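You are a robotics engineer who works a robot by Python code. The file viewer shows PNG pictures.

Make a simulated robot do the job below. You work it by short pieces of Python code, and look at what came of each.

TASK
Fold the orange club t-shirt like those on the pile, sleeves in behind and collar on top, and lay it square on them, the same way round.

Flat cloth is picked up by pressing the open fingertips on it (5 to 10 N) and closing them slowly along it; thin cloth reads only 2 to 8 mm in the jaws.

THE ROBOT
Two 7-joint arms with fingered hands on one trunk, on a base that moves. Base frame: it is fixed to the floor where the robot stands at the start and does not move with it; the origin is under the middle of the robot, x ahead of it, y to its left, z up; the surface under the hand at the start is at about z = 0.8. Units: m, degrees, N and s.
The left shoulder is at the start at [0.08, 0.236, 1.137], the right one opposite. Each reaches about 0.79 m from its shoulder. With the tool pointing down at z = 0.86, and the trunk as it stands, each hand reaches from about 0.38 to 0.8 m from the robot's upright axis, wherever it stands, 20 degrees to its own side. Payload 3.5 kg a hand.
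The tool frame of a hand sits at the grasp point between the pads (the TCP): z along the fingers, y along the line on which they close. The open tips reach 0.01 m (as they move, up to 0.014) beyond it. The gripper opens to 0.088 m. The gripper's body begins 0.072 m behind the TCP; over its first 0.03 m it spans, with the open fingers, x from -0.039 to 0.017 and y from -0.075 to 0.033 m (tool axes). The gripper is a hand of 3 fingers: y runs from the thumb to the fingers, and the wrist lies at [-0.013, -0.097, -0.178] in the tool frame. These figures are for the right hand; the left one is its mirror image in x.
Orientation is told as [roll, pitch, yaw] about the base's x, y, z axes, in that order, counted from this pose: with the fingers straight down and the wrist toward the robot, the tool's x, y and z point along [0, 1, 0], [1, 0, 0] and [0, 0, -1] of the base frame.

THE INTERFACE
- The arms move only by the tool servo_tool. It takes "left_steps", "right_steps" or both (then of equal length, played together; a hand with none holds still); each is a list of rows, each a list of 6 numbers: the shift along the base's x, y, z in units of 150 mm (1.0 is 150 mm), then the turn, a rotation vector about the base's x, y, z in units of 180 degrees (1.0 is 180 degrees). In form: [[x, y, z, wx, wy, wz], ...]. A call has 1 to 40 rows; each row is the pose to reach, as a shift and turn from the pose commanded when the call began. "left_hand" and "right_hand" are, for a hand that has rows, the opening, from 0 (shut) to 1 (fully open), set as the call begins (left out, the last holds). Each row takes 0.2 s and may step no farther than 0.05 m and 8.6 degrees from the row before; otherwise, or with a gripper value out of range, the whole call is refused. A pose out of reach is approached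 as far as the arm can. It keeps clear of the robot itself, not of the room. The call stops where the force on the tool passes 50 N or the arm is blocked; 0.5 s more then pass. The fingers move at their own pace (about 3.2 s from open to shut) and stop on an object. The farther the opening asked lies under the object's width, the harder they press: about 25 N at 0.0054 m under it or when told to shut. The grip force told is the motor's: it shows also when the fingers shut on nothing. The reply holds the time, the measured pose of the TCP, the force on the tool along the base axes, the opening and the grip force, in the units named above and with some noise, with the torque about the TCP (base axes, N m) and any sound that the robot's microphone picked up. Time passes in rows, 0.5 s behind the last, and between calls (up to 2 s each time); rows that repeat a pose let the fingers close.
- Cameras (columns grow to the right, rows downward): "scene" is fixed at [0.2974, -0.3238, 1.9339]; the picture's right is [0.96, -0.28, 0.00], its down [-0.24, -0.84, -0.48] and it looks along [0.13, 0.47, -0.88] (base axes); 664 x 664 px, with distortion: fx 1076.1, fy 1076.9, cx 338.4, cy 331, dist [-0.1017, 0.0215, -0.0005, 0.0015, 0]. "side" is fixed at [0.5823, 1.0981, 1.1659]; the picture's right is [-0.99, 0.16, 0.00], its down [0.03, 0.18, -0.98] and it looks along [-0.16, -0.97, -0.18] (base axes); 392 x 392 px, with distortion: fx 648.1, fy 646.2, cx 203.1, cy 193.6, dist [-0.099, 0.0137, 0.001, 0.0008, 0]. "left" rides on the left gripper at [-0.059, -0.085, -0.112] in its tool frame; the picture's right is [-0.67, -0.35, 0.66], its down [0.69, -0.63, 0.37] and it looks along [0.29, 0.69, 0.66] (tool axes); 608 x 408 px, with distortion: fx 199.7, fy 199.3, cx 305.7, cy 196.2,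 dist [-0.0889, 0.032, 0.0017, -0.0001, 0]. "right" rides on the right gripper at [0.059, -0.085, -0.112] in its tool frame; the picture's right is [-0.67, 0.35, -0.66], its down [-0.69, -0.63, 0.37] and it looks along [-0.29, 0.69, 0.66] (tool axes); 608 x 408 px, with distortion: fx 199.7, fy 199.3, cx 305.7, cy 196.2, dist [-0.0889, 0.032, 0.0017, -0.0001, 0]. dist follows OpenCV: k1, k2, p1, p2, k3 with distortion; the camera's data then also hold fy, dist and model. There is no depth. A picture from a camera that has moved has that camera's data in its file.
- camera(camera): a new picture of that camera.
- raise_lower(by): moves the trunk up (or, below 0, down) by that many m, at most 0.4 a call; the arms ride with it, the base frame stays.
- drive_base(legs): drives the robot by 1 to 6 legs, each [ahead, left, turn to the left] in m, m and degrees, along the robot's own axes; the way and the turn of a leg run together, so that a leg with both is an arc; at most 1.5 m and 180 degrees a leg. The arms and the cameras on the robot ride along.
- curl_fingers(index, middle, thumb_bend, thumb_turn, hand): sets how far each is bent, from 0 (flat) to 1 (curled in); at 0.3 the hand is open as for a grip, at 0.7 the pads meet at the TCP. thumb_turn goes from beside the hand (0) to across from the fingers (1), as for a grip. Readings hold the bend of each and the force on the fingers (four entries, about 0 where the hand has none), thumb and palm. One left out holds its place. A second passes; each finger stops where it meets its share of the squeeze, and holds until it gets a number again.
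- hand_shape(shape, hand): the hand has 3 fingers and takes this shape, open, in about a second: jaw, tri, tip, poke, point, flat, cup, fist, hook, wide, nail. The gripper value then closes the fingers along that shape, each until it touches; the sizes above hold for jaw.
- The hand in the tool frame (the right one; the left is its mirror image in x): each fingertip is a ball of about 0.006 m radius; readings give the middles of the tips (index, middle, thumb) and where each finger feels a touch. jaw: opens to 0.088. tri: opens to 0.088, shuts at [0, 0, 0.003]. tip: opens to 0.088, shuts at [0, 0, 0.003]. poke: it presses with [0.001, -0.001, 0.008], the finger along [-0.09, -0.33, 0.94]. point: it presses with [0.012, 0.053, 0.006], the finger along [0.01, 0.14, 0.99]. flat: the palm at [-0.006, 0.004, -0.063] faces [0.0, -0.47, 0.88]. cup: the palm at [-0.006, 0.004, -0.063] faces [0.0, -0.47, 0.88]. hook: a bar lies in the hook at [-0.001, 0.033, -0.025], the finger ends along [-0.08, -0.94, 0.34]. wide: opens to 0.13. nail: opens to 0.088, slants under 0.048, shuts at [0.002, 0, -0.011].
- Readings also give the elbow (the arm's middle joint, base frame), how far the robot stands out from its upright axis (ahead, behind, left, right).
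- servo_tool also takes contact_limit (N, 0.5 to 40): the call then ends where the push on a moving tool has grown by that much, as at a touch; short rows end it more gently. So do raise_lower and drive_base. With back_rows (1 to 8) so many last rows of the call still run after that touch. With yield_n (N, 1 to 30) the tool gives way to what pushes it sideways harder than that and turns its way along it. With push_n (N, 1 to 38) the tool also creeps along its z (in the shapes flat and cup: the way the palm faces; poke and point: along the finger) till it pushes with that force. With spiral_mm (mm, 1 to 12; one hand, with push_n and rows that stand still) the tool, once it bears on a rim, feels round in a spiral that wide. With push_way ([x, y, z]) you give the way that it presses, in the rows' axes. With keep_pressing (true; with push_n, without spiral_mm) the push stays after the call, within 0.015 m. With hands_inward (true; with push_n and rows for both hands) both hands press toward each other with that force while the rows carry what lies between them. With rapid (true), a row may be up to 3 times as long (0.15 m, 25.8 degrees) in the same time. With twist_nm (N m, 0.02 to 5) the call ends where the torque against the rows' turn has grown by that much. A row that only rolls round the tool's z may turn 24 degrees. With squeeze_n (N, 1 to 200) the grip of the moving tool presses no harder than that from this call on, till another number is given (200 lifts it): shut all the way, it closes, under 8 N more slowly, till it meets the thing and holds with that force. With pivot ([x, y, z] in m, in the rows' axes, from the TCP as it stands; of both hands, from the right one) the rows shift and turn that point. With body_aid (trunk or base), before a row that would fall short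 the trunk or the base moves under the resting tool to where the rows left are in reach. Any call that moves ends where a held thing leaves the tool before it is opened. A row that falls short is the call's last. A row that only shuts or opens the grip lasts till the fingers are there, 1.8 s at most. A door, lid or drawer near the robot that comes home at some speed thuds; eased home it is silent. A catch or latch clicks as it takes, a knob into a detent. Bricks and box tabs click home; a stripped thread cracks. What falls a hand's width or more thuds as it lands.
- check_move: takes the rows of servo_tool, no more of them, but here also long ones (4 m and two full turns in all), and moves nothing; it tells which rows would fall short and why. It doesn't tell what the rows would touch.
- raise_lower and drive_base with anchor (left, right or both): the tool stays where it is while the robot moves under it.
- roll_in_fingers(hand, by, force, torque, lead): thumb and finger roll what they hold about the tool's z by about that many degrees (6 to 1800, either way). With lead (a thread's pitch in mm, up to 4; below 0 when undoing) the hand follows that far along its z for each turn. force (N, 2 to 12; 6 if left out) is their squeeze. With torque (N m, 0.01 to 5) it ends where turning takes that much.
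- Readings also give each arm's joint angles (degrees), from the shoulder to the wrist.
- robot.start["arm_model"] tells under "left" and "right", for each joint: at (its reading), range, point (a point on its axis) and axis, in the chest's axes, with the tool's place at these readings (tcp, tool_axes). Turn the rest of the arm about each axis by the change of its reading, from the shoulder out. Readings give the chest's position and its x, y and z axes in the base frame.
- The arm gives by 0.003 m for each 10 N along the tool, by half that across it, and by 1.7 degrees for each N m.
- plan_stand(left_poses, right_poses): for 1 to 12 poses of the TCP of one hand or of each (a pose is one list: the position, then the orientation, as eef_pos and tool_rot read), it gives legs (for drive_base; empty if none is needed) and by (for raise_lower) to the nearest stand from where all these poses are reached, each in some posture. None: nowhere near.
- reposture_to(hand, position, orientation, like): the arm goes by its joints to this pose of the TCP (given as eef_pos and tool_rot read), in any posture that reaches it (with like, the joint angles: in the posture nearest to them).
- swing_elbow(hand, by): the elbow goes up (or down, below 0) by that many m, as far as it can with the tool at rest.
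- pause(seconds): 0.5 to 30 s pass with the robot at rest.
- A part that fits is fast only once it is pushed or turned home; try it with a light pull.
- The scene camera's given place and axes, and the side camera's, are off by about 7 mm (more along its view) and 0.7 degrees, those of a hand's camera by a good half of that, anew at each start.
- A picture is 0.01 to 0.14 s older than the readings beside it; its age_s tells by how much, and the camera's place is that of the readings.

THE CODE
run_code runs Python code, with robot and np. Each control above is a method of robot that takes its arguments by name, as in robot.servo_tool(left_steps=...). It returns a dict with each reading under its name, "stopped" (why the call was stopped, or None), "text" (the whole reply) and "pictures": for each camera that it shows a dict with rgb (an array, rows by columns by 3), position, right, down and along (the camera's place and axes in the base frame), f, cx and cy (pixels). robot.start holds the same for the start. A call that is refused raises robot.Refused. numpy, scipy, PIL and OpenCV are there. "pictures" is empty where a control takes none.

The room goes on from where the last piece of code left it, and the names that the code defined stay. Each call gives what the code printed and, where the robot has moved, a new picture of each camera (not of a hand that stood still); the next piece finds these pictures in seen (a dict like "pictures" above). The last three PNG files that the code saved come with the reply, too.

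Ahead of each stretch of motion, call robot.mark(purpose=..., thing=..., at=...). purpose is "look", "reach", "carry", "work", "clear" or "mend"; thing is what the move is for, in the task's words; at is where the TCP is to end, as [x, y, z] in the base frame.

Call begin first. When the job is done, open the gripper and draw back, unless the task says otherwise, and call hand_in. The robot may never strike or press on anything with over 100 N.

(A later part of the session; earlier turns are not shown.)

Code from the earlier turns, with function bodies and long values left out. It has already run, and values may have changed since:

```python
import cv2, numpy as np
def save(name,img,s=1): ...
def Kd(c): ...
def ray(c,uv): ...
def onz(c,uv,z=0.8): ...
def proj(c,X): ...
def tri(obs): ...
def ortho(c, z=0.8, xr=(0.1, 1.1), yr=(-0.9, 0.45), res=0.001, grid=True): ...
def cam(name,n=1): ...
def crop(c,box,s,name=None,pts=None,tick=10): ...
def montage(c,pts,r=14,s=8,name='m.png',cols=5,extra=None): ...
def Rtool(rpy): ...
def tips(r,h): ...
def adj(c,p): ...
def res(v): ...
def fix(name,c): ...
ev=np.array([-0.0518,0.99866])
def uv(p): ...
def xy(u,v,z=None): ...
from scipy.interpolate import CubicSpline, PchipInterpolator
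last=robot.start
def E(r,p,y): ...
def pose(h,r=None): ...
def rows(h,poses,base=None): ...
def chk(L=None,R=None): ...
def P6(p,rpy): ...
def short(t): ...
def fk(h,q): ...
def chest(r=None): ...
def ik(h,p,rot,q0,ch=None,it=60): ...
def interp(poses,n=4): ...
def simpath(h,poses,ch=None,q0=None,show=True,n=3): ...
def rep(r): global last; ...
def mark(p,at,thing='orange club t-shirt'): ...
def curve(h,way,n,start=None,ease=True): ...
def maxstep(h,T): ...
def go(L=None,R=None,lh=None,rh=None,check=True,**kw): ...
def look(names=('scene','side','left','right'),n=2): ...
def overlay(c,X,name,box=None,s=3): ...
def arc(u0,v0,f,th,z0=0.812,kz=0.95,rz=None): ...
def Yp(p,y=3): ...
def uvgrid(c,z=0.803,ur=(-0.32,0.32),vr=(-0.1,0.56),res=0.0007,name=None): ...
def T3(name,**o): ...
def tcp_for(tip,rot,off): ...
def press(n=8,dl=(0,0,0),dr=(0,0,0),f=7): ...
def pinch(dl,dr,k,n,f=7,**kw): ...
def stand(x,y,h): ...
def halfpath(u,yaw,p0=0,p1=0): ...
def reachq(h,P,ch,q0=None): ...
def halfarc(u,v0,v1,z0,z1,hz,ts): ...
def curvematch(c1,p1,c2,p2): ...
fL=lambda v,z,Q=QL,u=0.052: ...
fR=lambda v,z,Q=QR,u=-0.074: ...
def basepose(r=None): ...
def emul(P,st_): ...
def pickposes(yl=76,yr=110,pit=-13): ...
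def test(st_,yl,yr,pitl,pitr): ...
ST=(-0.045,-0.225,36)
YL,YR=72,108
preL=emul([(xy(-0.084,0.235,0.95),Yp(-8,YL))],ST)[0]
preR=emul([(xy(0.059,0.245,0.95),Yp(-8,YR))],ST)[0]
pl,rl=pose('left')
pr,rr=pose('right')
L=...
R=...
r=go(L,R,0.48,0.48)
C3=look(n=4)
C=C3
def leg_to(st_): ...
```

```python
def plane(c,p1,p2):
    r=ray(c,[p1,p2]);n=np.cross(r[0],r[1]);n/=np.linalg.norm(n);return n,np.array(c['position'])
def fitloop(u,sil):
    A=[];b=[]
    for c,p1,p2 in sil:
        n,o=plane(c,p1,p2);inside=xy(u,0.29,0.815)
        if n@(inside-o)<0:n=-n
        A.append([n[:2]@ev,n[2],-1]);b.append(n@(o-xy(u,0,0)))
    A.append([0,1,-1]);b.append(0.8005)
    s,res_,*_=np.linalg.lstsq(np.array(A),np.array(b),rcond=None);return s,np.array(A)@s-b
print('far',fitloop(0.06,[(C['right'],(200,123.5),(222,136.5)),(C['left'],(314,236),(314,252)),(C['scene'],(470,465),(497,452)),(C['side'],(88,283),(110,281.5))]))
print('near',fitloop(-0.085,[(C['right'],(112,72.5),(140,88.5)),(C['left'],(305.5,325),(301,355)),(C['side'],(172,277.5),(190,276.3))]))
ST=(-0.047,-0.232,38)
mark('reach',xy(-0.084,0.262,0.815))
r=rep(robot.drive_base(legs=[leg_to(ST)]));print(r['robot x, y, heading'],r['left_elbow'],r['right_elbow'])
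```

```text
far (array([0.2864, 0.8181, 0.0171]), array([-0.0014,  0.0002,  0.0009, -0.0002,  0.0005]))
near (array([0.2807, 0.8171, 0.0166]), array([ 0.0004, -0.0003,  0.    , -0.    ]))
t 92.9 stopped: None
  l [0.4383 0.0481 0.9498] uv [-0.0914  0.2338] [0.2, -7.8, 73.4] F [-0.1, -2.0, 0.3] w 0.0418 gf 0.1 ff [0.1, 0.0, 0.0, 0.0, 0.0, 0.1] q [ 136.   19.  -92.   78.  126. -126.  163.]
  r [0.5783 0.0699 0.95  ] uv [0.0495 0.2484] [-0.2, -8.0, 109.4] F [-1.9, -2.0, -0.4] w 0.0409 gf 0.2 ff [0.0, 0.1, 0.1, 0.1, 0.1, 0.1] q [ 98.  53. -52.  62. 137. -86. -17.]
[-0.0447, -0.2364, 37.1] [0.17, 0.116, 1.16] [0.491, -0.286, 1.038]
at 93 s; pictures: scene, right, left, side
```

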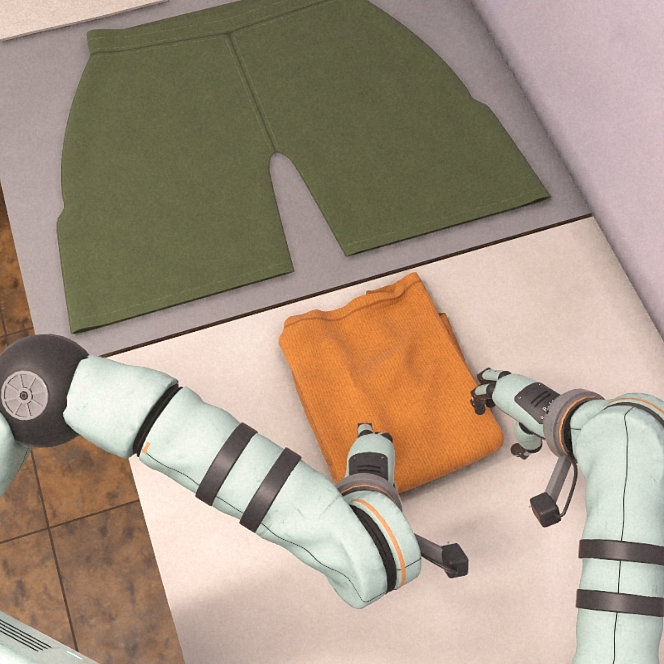

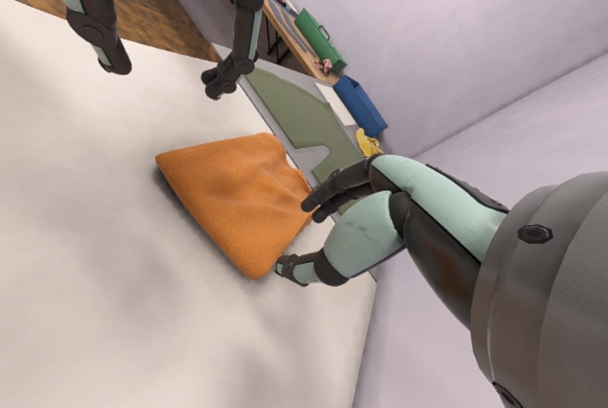

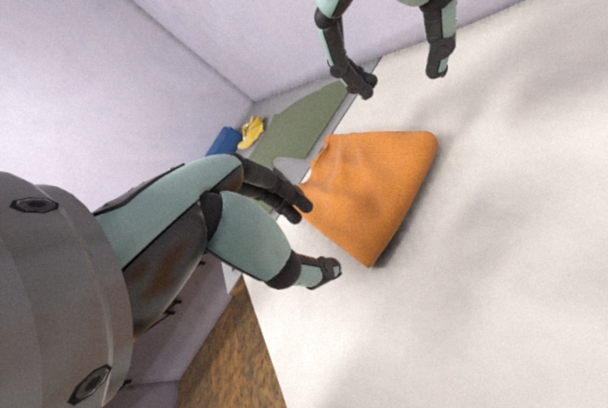

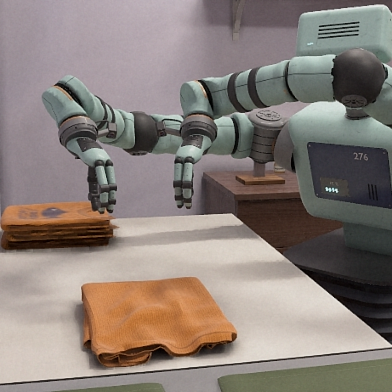

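```python
for pit in [-20,-25,-30]:
    QL=Yp(pit,YL);QR=Yp(pit,YR)
    gL=xy(-0.081,0.280,0.821);gR=xy(0.061,0.2855,0.821)
    zL=QL.apply([0,0,-1]);zR=QR.apply([0,0,-1])
    PL=[(gL-0.05*zL,QL),(gL,QL),(gL+[0,0,0.1],Yp(pit/2,YL))];PR=[(gR-0.05*zR,QR),(gR,QR),(gR+[0,0,0.1],Yp(pit/2,YR))]
    print(pit,short(chk(PL,PR)))
    for h,P in [('left',PL),('right',PR)]:
        q=simpath(h,[pose(h)]+P[:2],show=False);q,ep,er,pts,mg=ik(h,*P[1],q)
        print('   ',h,q.round(),mg.round(),'elbow',pts[3].round(3),'wrist',pts[5].round(3))
```

```text
-20 every row is in reach
    left [ 144.    2. -131.   80.  115.  -85.  160.] 12.0 elbow [0.194 0.038 1.15 ] wrist [ 0.388 -0.046  0.955]
    right [ 75.  29. -11.  53. 107. -89. -32.] 51.0 elbow [ 0.452 -0.236  0.896] wrist [ 0.647 -0.033  0.955]
-25 left hand would fall short: row 1 (row 1: the arm would meet the robot's body; short by 0.004 m and 1.0 degrees; another posture of the arm reaches the last pose; with body_aid the robot looks for a place from which the rows are i
    left [ 146.   -2. -135.   80.  116.  -85.  163.] 9.0 elbow [0.195 0.014 1.146] wrist [ 0.384 -0.056  0.941]
    right [ 73.  27.  -6.  53. 108. -89. -35.] 50.0 elbow [ 0.447 -0.238  0.883] wrist [ 0.65  -0.044  0.941]
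-30 left hand would fall short: row 1, 2 (row 1: the arm would meet the robot's body; short by 0.025 m and 6.0 degrees; another posture of the arm reaches the last pose; with body_aid the robot looks for a place from which the rows ar
    left [ 147.   -7. -138.   79.  117.  -86.  166.] 6.0 elbow [ 0.196 -0.008  1.139] wrist [ 0.381 -0.066  0.927]
    right [ 71.  25.  -1.  53. 109. -89. -38.] 48.0 elbow [ 0.441 -0.238  0.872] wrist [ 0.653 -0.053  0.926]
at 93 s; pictures: scene, side
```

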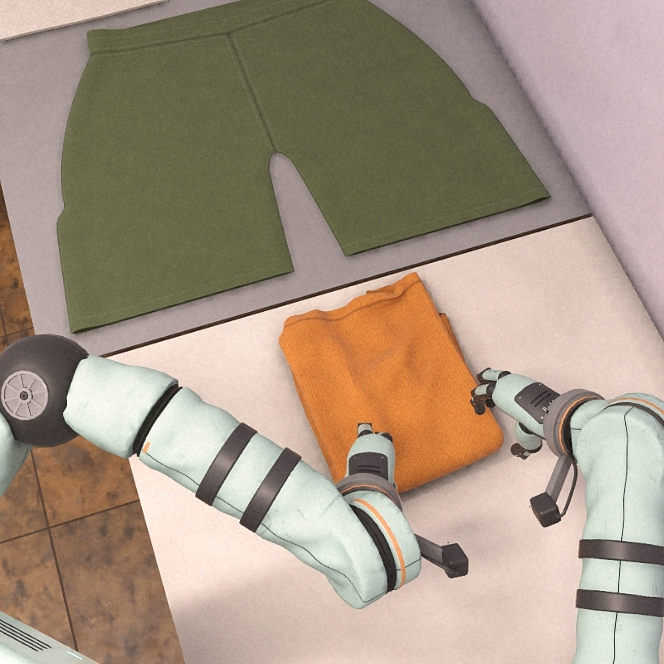

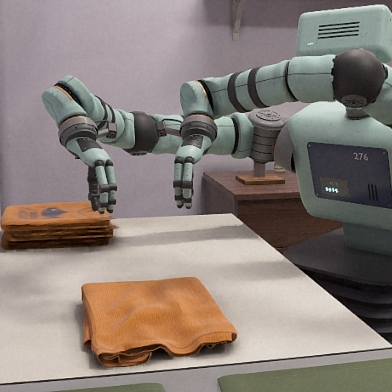

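```python
YL=69
QL=Yp(-22,YL);QR=Yp(-22,YR)
gL=xy(-0.081,0.280,0.820);gR=xy(0.061,0.2855,0.820)
zL=QL.apply([0,0,-1]);zR=QR.apply([0,0,-1])
print(short(chk([(gL-0.035*zL,QL),(gL,QL)],[(gR-0.035*zR,QR),(gR,QR)])))
L=curve('left',[(gL-0.035*zL,QL)],7);R=curve('right',[(gR-0.035*zR,QR)],7)
r=go(L,R,0.43,0.43)
print(r['left_elbow'],r['right_elbow'])
C=look()
for h,z in [('left',zL),('right',zR)]:
    T=tips(r,h);G=T+0.035*z;print(h,uv(G),G[:,2])
    overlay(C[h],G,h+'.png',(180,110,450,380),4)
```

```text
every row is in reach
t 95.3 stopped: None
  l [0.4401 0.0827 0.8525] uv [-0.0878  0.2683] [0.1, -22.0, 69.0] F [-1.1, -0.3, -0.8] w 0.0384 gf 0.2 ff [0.0, 0.0, 0.1, 0.0, 0.0, 0.0] q [ 127.   16. -102.   87.  105. -123.  172.]
  r [0.5917 0.093  0.8523] uv [0.0641 0.2707] [-0.1, -21.9, 108.2] F [-1.6, -1.3, 0.4] w 0.0377 gf 0.0 ff [0.0, 0.0, 0.0, 0.0, 0.0, 0.1] q [ 82.  47. -42.  59. 134. -71. -38.]
[0.187, 0.126, 1.107] [0.485, -0.289, 0.954]
left [[-0.0684  0.3004]
 [-0.0807  0.3069]
 [-0.0916  0.2596]] [0.8274 0.8267 0.8085]
right [[0.0492 0.3063]
 [0.0634 0.3092]
 [0.0664 0.2619]] [0.826  0.8264 0.8085]
at 95 s; pictures: scene, right, left, side, left.png, right.png
```

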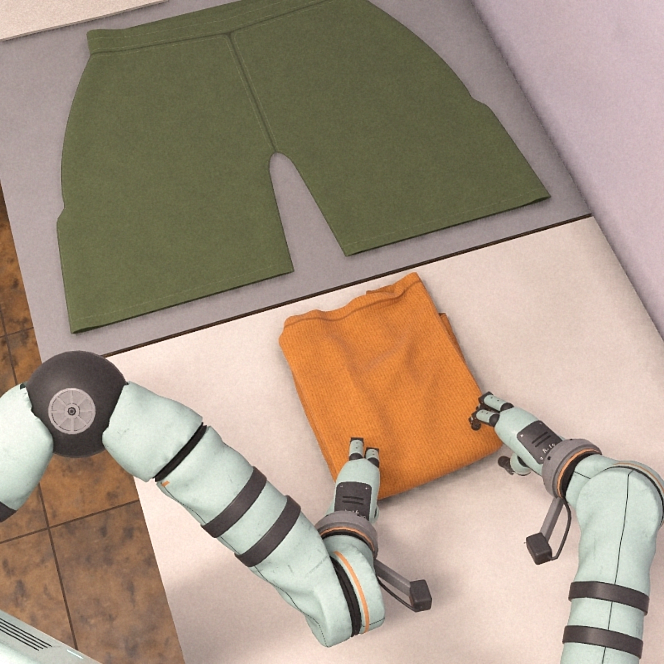

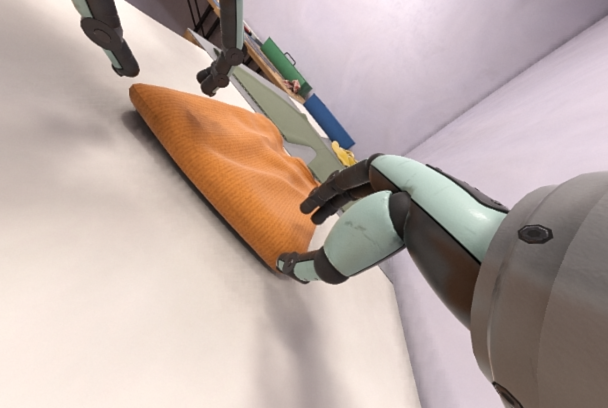

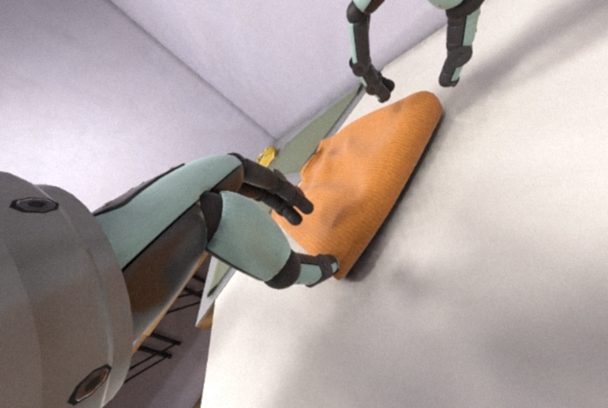

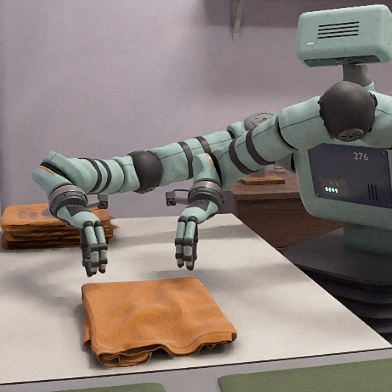

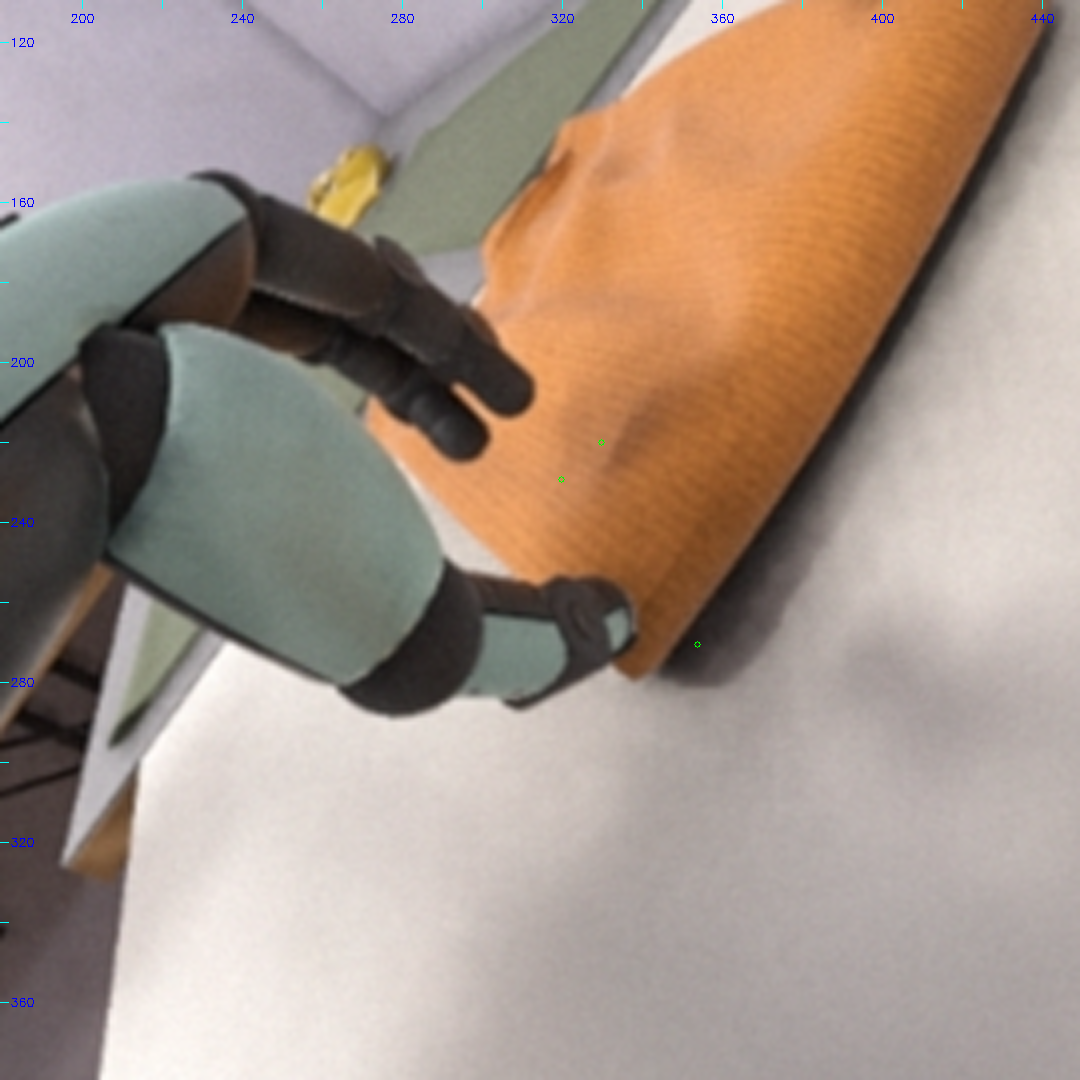

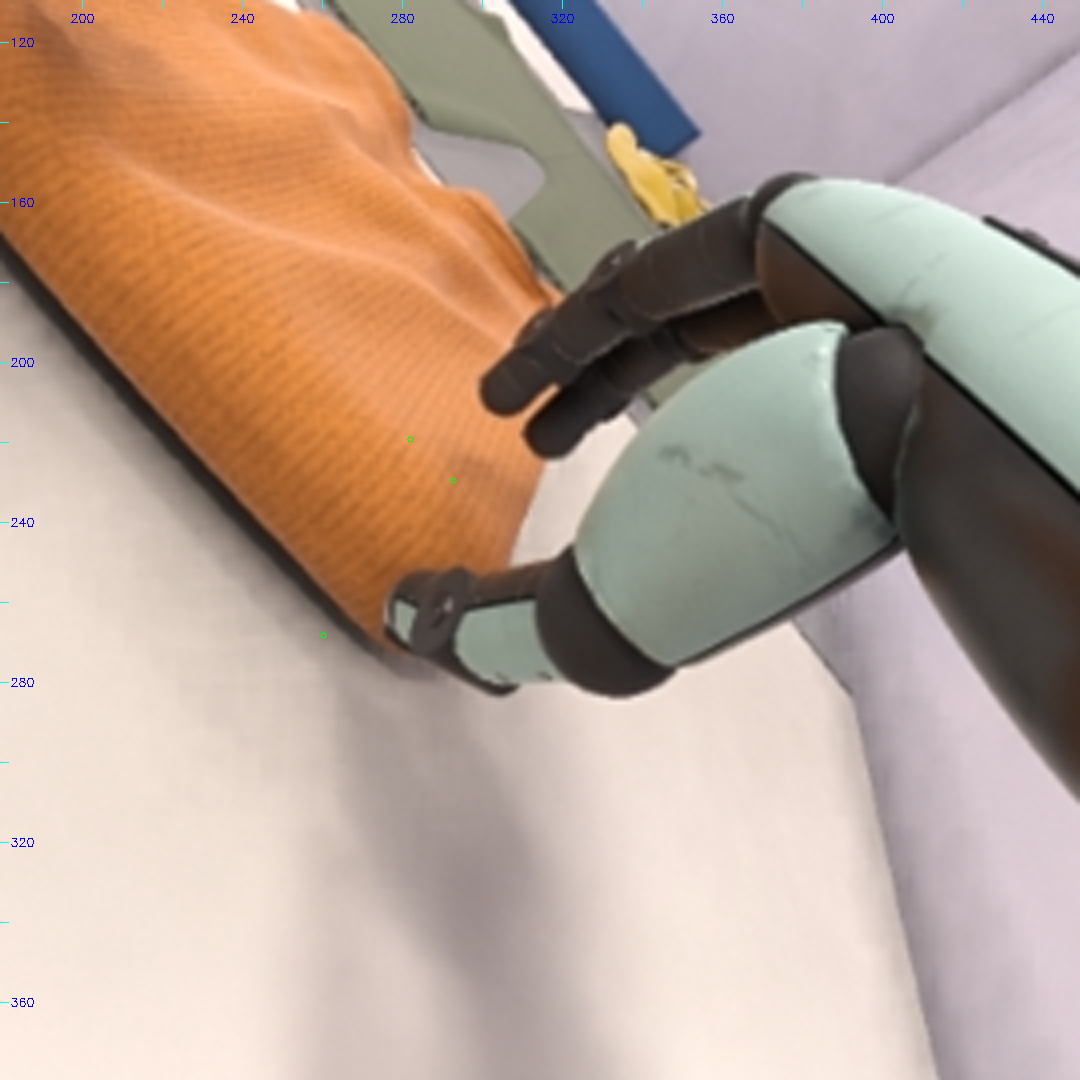

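```python
sn=[(C3['right'],(112,72.5),(140,88.5)),(C3['left'],(305.5,325),(301,355)),(C3['side'],(172,277.5),(190,276.3)),(C['left'],(348,272.5),(372,238)),(C['right'],(138,112),(160,140)),(C['scene'],(385,497),(400,492))]
sf=[(C3['right'],(200,123.5),(222,136.5)),(C3['left'],(314,236),(314,252)),(C['scene'],(470,465),(497,452)),(C3['side'],(88,283),(110,281.5)),(C['right'],(240,235),(270,266)),(C['left'],(428,142),(440,118))]
print(fitloop(-0.085,sn),fitloop(0.06,sf))
T3('near corner',left=(339,279),right=(130,88))
crop(C['right'],(100,50,260,200),6,'a.png',tick=10);
```

```text
(array([0.2785, 0.8171, 0.0161]), array([-0.0004, -0.0012, -0.0002,  0.0004, -0.0004,  0.0013,  0.0006])) (array([0.2861, 0.818 , 0.0171]), array([-0.0017, -0.0001,  0.0006, -0.0001,  0.0001,  0.0008,  0.0004]))
near corner uv [-0.1023  0.2578] z 0.8205 [0.0021, 0.0021]
at 95 s; pictures: a.png
```

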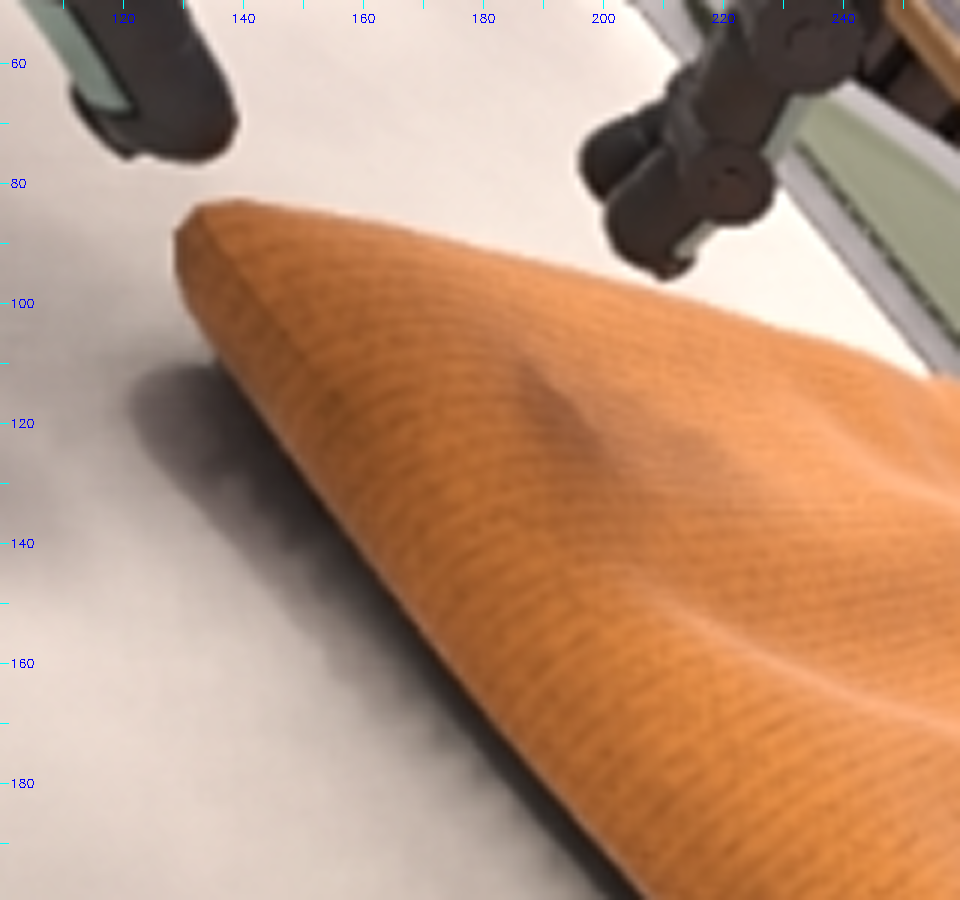

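```python
gL=xy(-0.080,0.278,0.8195);gR=xy(0.061,0.286,0.8195)
dv=np.r_[ev,0]
L=curve('left',[(gL-0.008*dv+[0,0,0.006],QL),(gL,QL)],6);R=curve('right',[(gR-0.007*dv+[0,0,0.006],QR),(gR,QR)],6)
r=go(L,R)
Cb=look(('left','right'))
pl,rl=pose('left');pr,rr=pose('right')
r=go([(pl,rl)]*8,[(pr,rr)]*8,0,0)
print(r['left_fingertips'],r['right_fingertips'])
C=look()
save('a.png',np.vstack([crop(Cb['left'],(230,50,480,320),3),crop(C['left'],(230,50,480,320),3)]))
save('b.png',np.vstack([crop(Cb['right'],(120,50,370,320),3),crop(C['right'],(120,50,370,320),3)]))
```

```text
t 97.0 stopped: None
  l [0.4473 0.0924 0.8197] uv [-0.0801  0.2776] [0.1, -22.0, 69.0] F [0.6, -0.3, -0.6] w 0.0382 gf 0.0 ff [0.0, 0.0, 0.1, 0.0, 0.7, 0.1] q [ 123.   14. -104.   84.  100. -120.  171.]
  r [0.5878 0.1084 0.82  ] uv [0.061  0.2863] [0.0, -22.0, 107.8] F [0.1, -2.8, -0.3] w 0.0377 gf 0.0 ff [0.1, 0.0, 0.0, 0.0, 0.0, 0.0] q [ 81.  42. -42.  55. 132. -68. -41.]
t 101.2 stopped: None
  l [0.4472 0.0924 0.82  ] uv [-0.0802  0.2776] [0.1, -22.1, 69.0] F [0.8, 1.3, 0.4] w 0.0 gf 25.1 ff [0.0, 0.0, 0.1, 0.1, 0.0, 0.0] q [ 123.   14. -104.   84.  100. -120.  171.]
  r [0.5874 0.1084 0.8208] uv [0.0606 0.2863] [0.0, -22.0, 107.7] F [-1.7, -2.2, 2.0] w 0.0 gf 25.1 ff [0.0, 0.1, 0.1, 0.0, 0.0, 0.0] q [ 81.  42. -42.  55. 132. -68. -41.]
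[[-0.0054, 0.0051, 0.0041], [0.0069, 0.0043, 0.0033], [-0.0009, -0.0097, 0.0031]] [[0.0045, 0.0032, 0.0045], [-0.0086, 0.0046, 0.0046], [0.0011, -0.0135, 0.0034]]
at 101 s; pictures: scene, right, left, side, a.png, b.png
```

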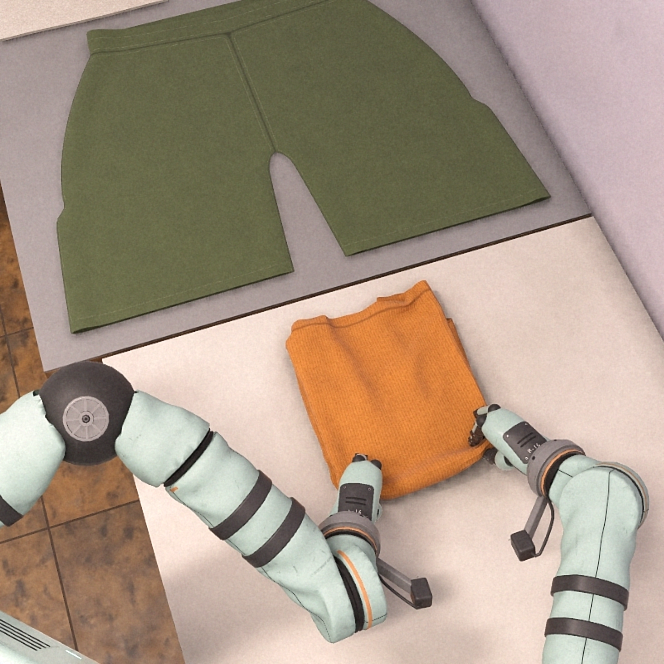

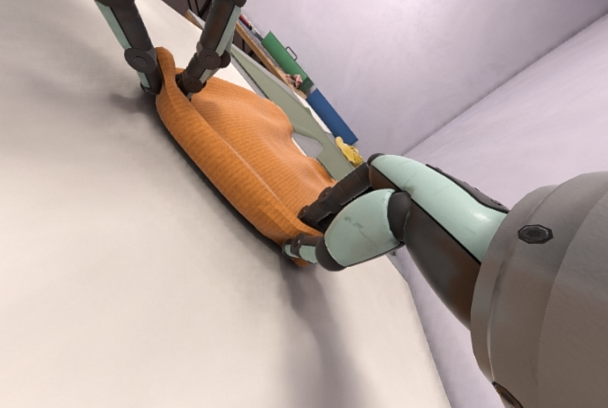

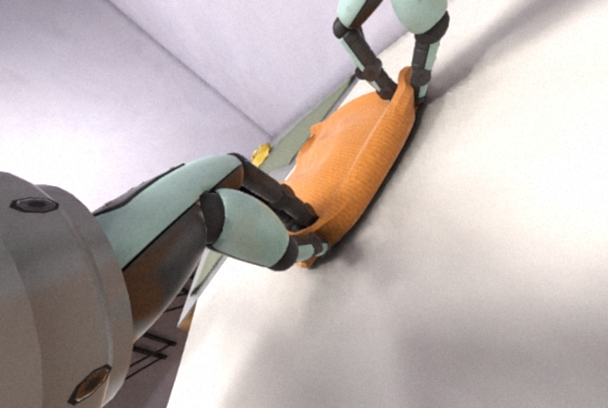

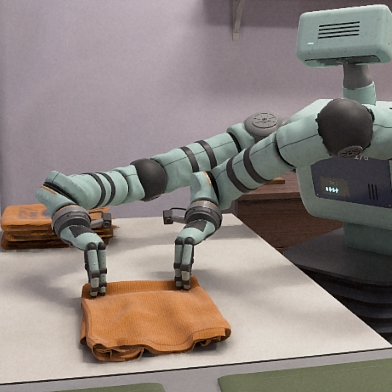

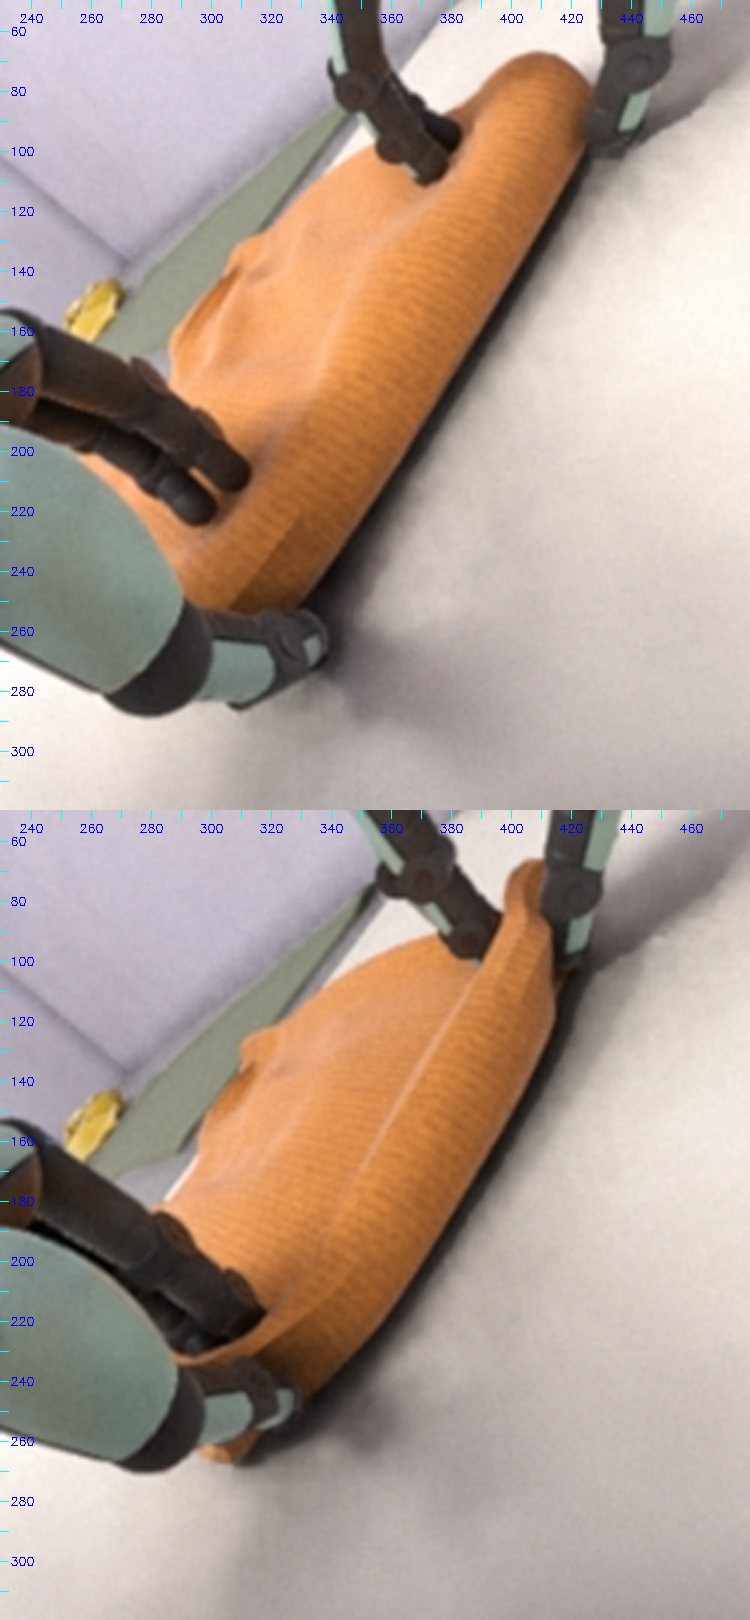

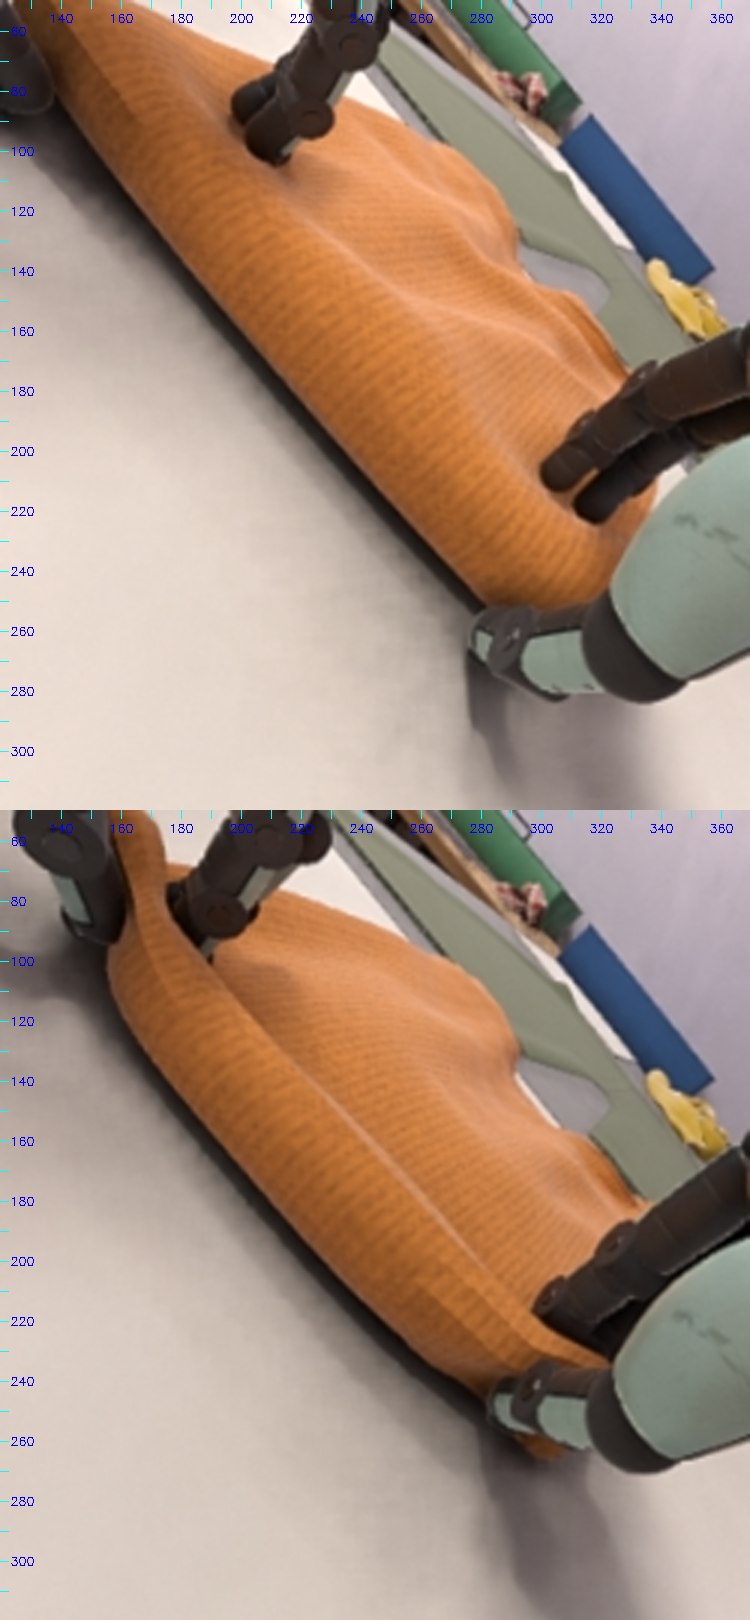

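```python
pl,rl=pose('left');pr,rr=pose('right')
M0=(pl+pr)/2;dd=(pr-pl)/2;dd[2]=0;psi0=np.degrees(np.arctan2(dd[1],dd[0]));HS=np.linalg.norm(dd)
AL,AR=YL-psi0,YR-psi0
print(M0,psi0,HS,AL,AR)
def pair(M,psi,pit,hs=None,dz=0,al=None,ar=None):
    hs=hs or HS;al=AL if al is None else al;ar=AR if ar is None else ar
    d=hs*np.array([np.cos(np.radians(psi)),np.sin(np.radians(psi)),0])+[0,0,dz/2]
    return (np.array(M)-d,Yp(pit,psi+al)),(np.array(M)+d,Yp(pit,psi+ar))
def pairpath(keys,n,ease=True):
    K=np.array(keys,float)   # x,y,z,psi,pitch[,hs,dz]
    d=np.linalg.norm(np.diff(K[:,:3],axis=0),axis=1)+np.abs(np.diff(K[:,3]))*0.003+np.abs(np.diff(K[:,4]))*0.002+1e-6
    s=np.r_[0,np.cumsum(d)]/d.sum();f=PchipInterpolator(s,K);t=np.arange(1,n+1)/n
    if ease: t=np.clip(0.35*t+0.65*(0.5-0.5*np.cos(np.pi*t)),0,1)
    P=[pair(k[:3],*k[3:]) for k in f(t)]
    return [p[0] for p in P],[p[1] for p in P]
K1=[[*M0,psi0,-22],[M0[0],M0[1]+0.02,0.88,psi0,-17],[M0[0]-0.003,M0[1]+0.02,0.98,psi0-2,-7],[M0[0]-0.012,M0[1]+0.01,1.06,psi0-8,0],[M0[0]-0.03,M0[1]-0.005,1.12,psi0-22,0]]
L,R=pairpath(K1,18)
print(maxstep('left',L),short(chk(L,R)))
K2=[K1[-1],[0.42,0.09,1.125,-35,0],[0.36,0.075,1.125,-51,0]]
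L2,R2=pairpath(K2,12)
print(short(chk(L+L2,R+R2)))
```

```text
[0.5173 0.1004 0.8204] 6.510580946343214 0.07055501399617184 62.48941905365679 101.48941905365679
(np.float64(0.024387537853167805), np.float64(2.9452578153597626)) every row is in reach
every row is in reach
at 101 s; pictures: scene, side
```

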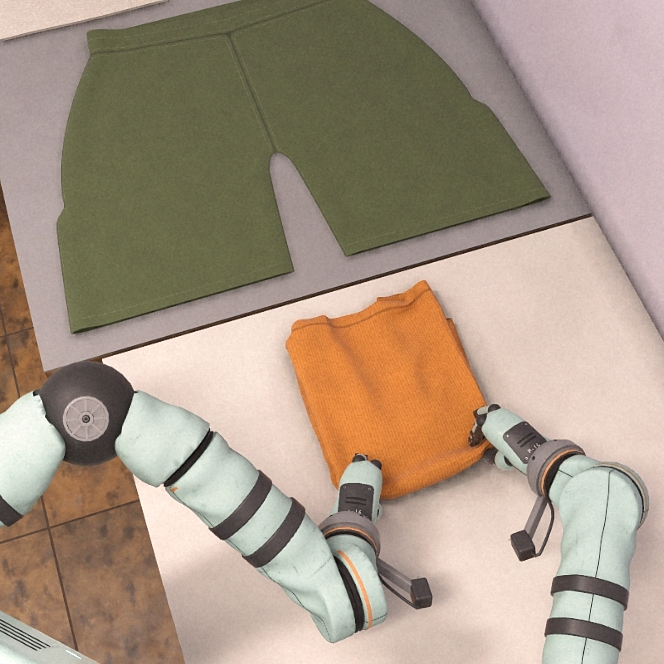

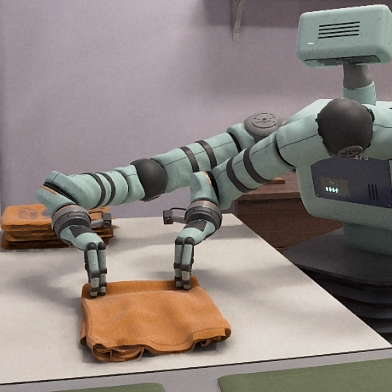

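```python
mark('carry',[0.78,-0.33,0.885])
r=go(L,R)
print(r['left_fingertips'],r['right_fingertips'])
C=look()
crop(C['side'],(40,0,330,340),3.5,'a.png',tick=20);
```

```text
t 106.1 stopped: None
  l [0.4191 0.1137 1.1199] uv [-0.1072  0.3004] [-0.2, 0.0, 47.2] F [0.3, -0.3, 1.7] w 0.0 gf 24.9 ff [0.0, 0.1, 0.0, 0.0, 0.0, 0.1] q [ 138.   38.  -72.   74.  125. -124.  117.]
  r [0.556  0.0771 1.1199] uv [0.0276 0.2567] [-0.2, -0.1, 86.3] F [-0.9, -0.7, -1.2] w 0.0 gf 24.3 ff [0.0, 0.0, 0.0, 0.1, 0.1, 0.1] q [ 125.   49.  -61.   52.  135. -102.   19.]
[[-0.0055, 0.0048, 0.0045], [0.0091, 0.0035, 0.0043], [-0.0014, -0.0114, 0.0025]] [[0.0046, 0.0017, 0.0021], [-0.0097, 0.0027, 0.0038], [-0.0004, -0.0132, 0.0027]]
at 107 s; pictures: scene, right, left, side, a.png
```

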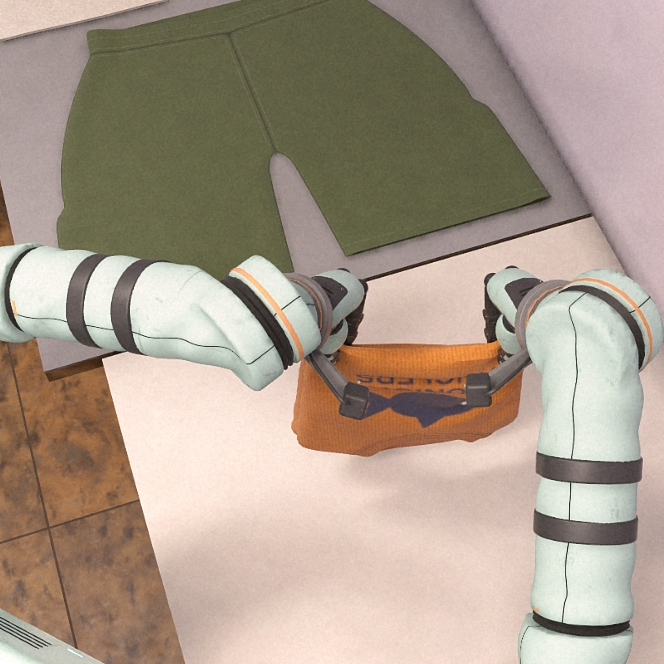

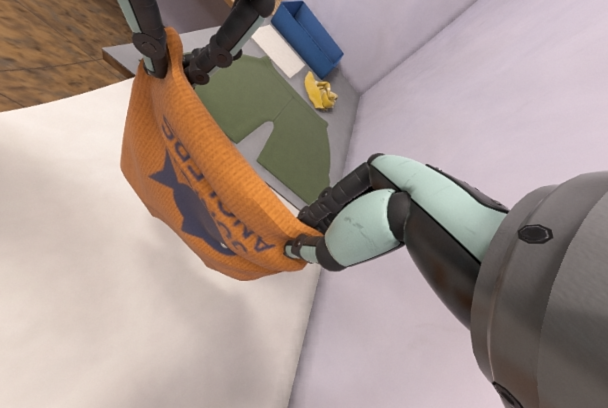

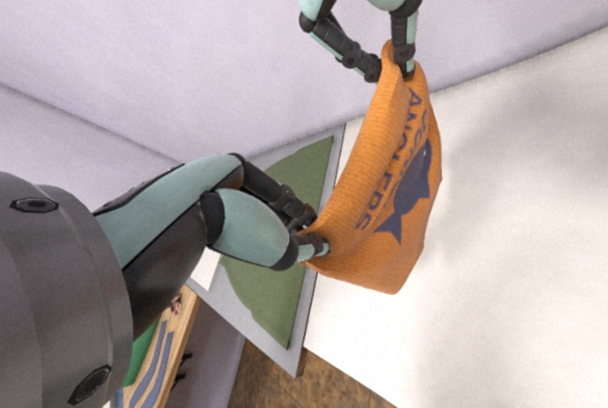

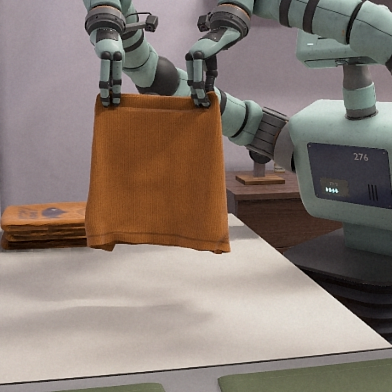

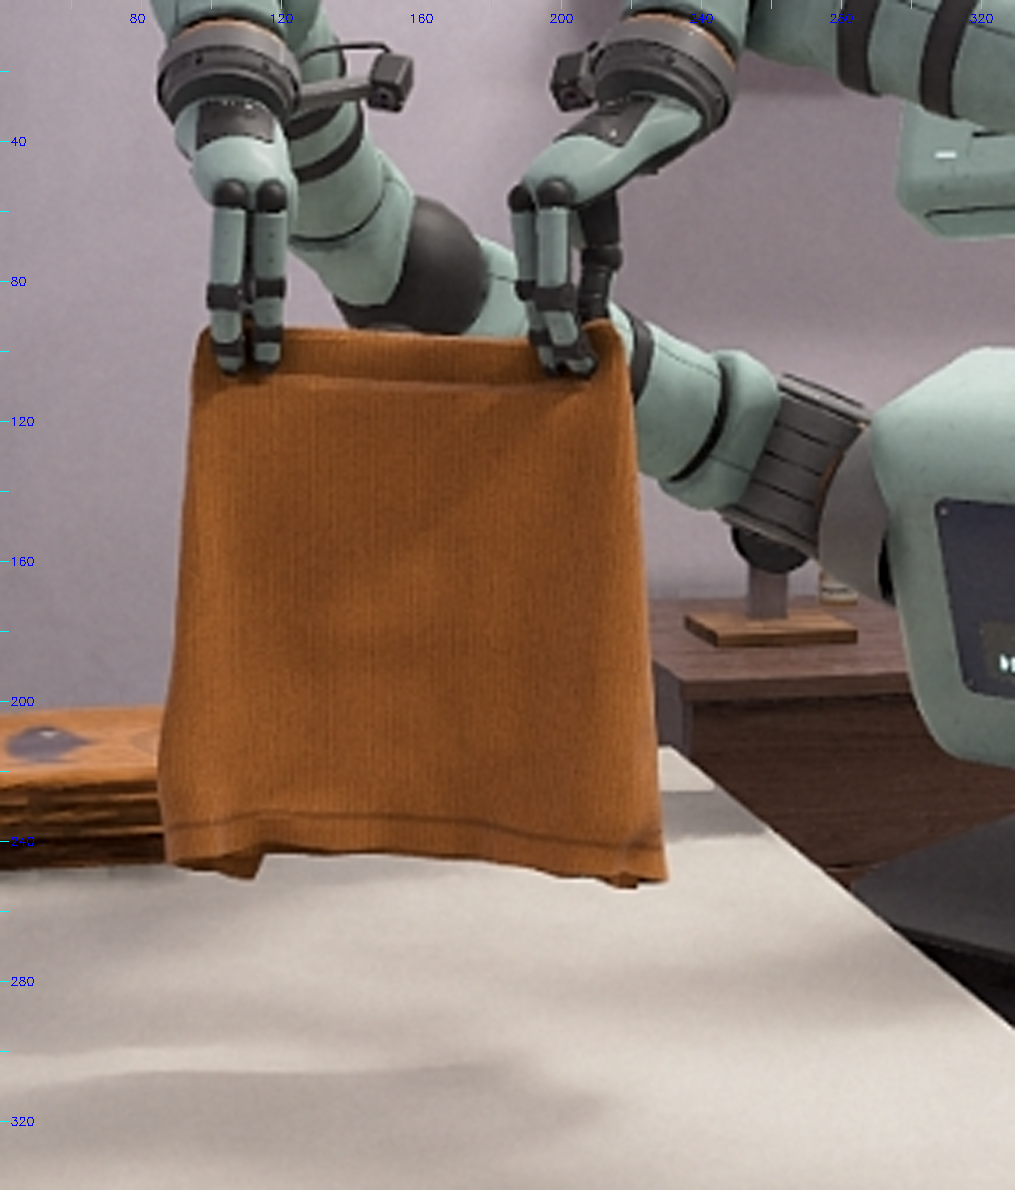

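```python
C4=look(n=4);C=C4
pl,rl=pose('left');pr,rr=pose('right');M=(pl+pr)/2;e1=(pr-pl);e1/=np.linalg.norm(e1);nn=np.cross([0,0,1],e1)
def onplane(c,p,off=0):
    r_=ray(c,p);o=np.array(c['position']);t=((M+off*nn-o)@nn)/(r_@nn);X=o+r_*t[:,None]-M
    return np.c_[X@e1,X[:,2]]
print(onplane(C['side'],[(87,246),(229.5,251),(86,225),(92,170),(223,170),(96,96),(218,95),(150,96),(160,243),(110,250)],0.015))
crop(C['scene'],(280,320,540,480),4.5,'a.png',tick=20);crop(C['left'],(290,30,460,310),4,'b.png',tick=20);crop(C['right'],(110,20,330,300),4,'c.png',tick=20);
```

```text
[[ 0.114  -0.2312]
 [-0.115  -0.2319]
 [ 0.1145 -0.1964]
 [ 0.1022 -0.1072]
 [-0.1035 -0.1033]
 [ 0.093   0.0084]
 [-0.0948  0.011 ]
 [ 0.0088  0.0087]
 [-0.0049 -0.2223]
 [ 0.0763 -0.2366]]
at 107 s; pictures: a.png, b.png, c.png
```

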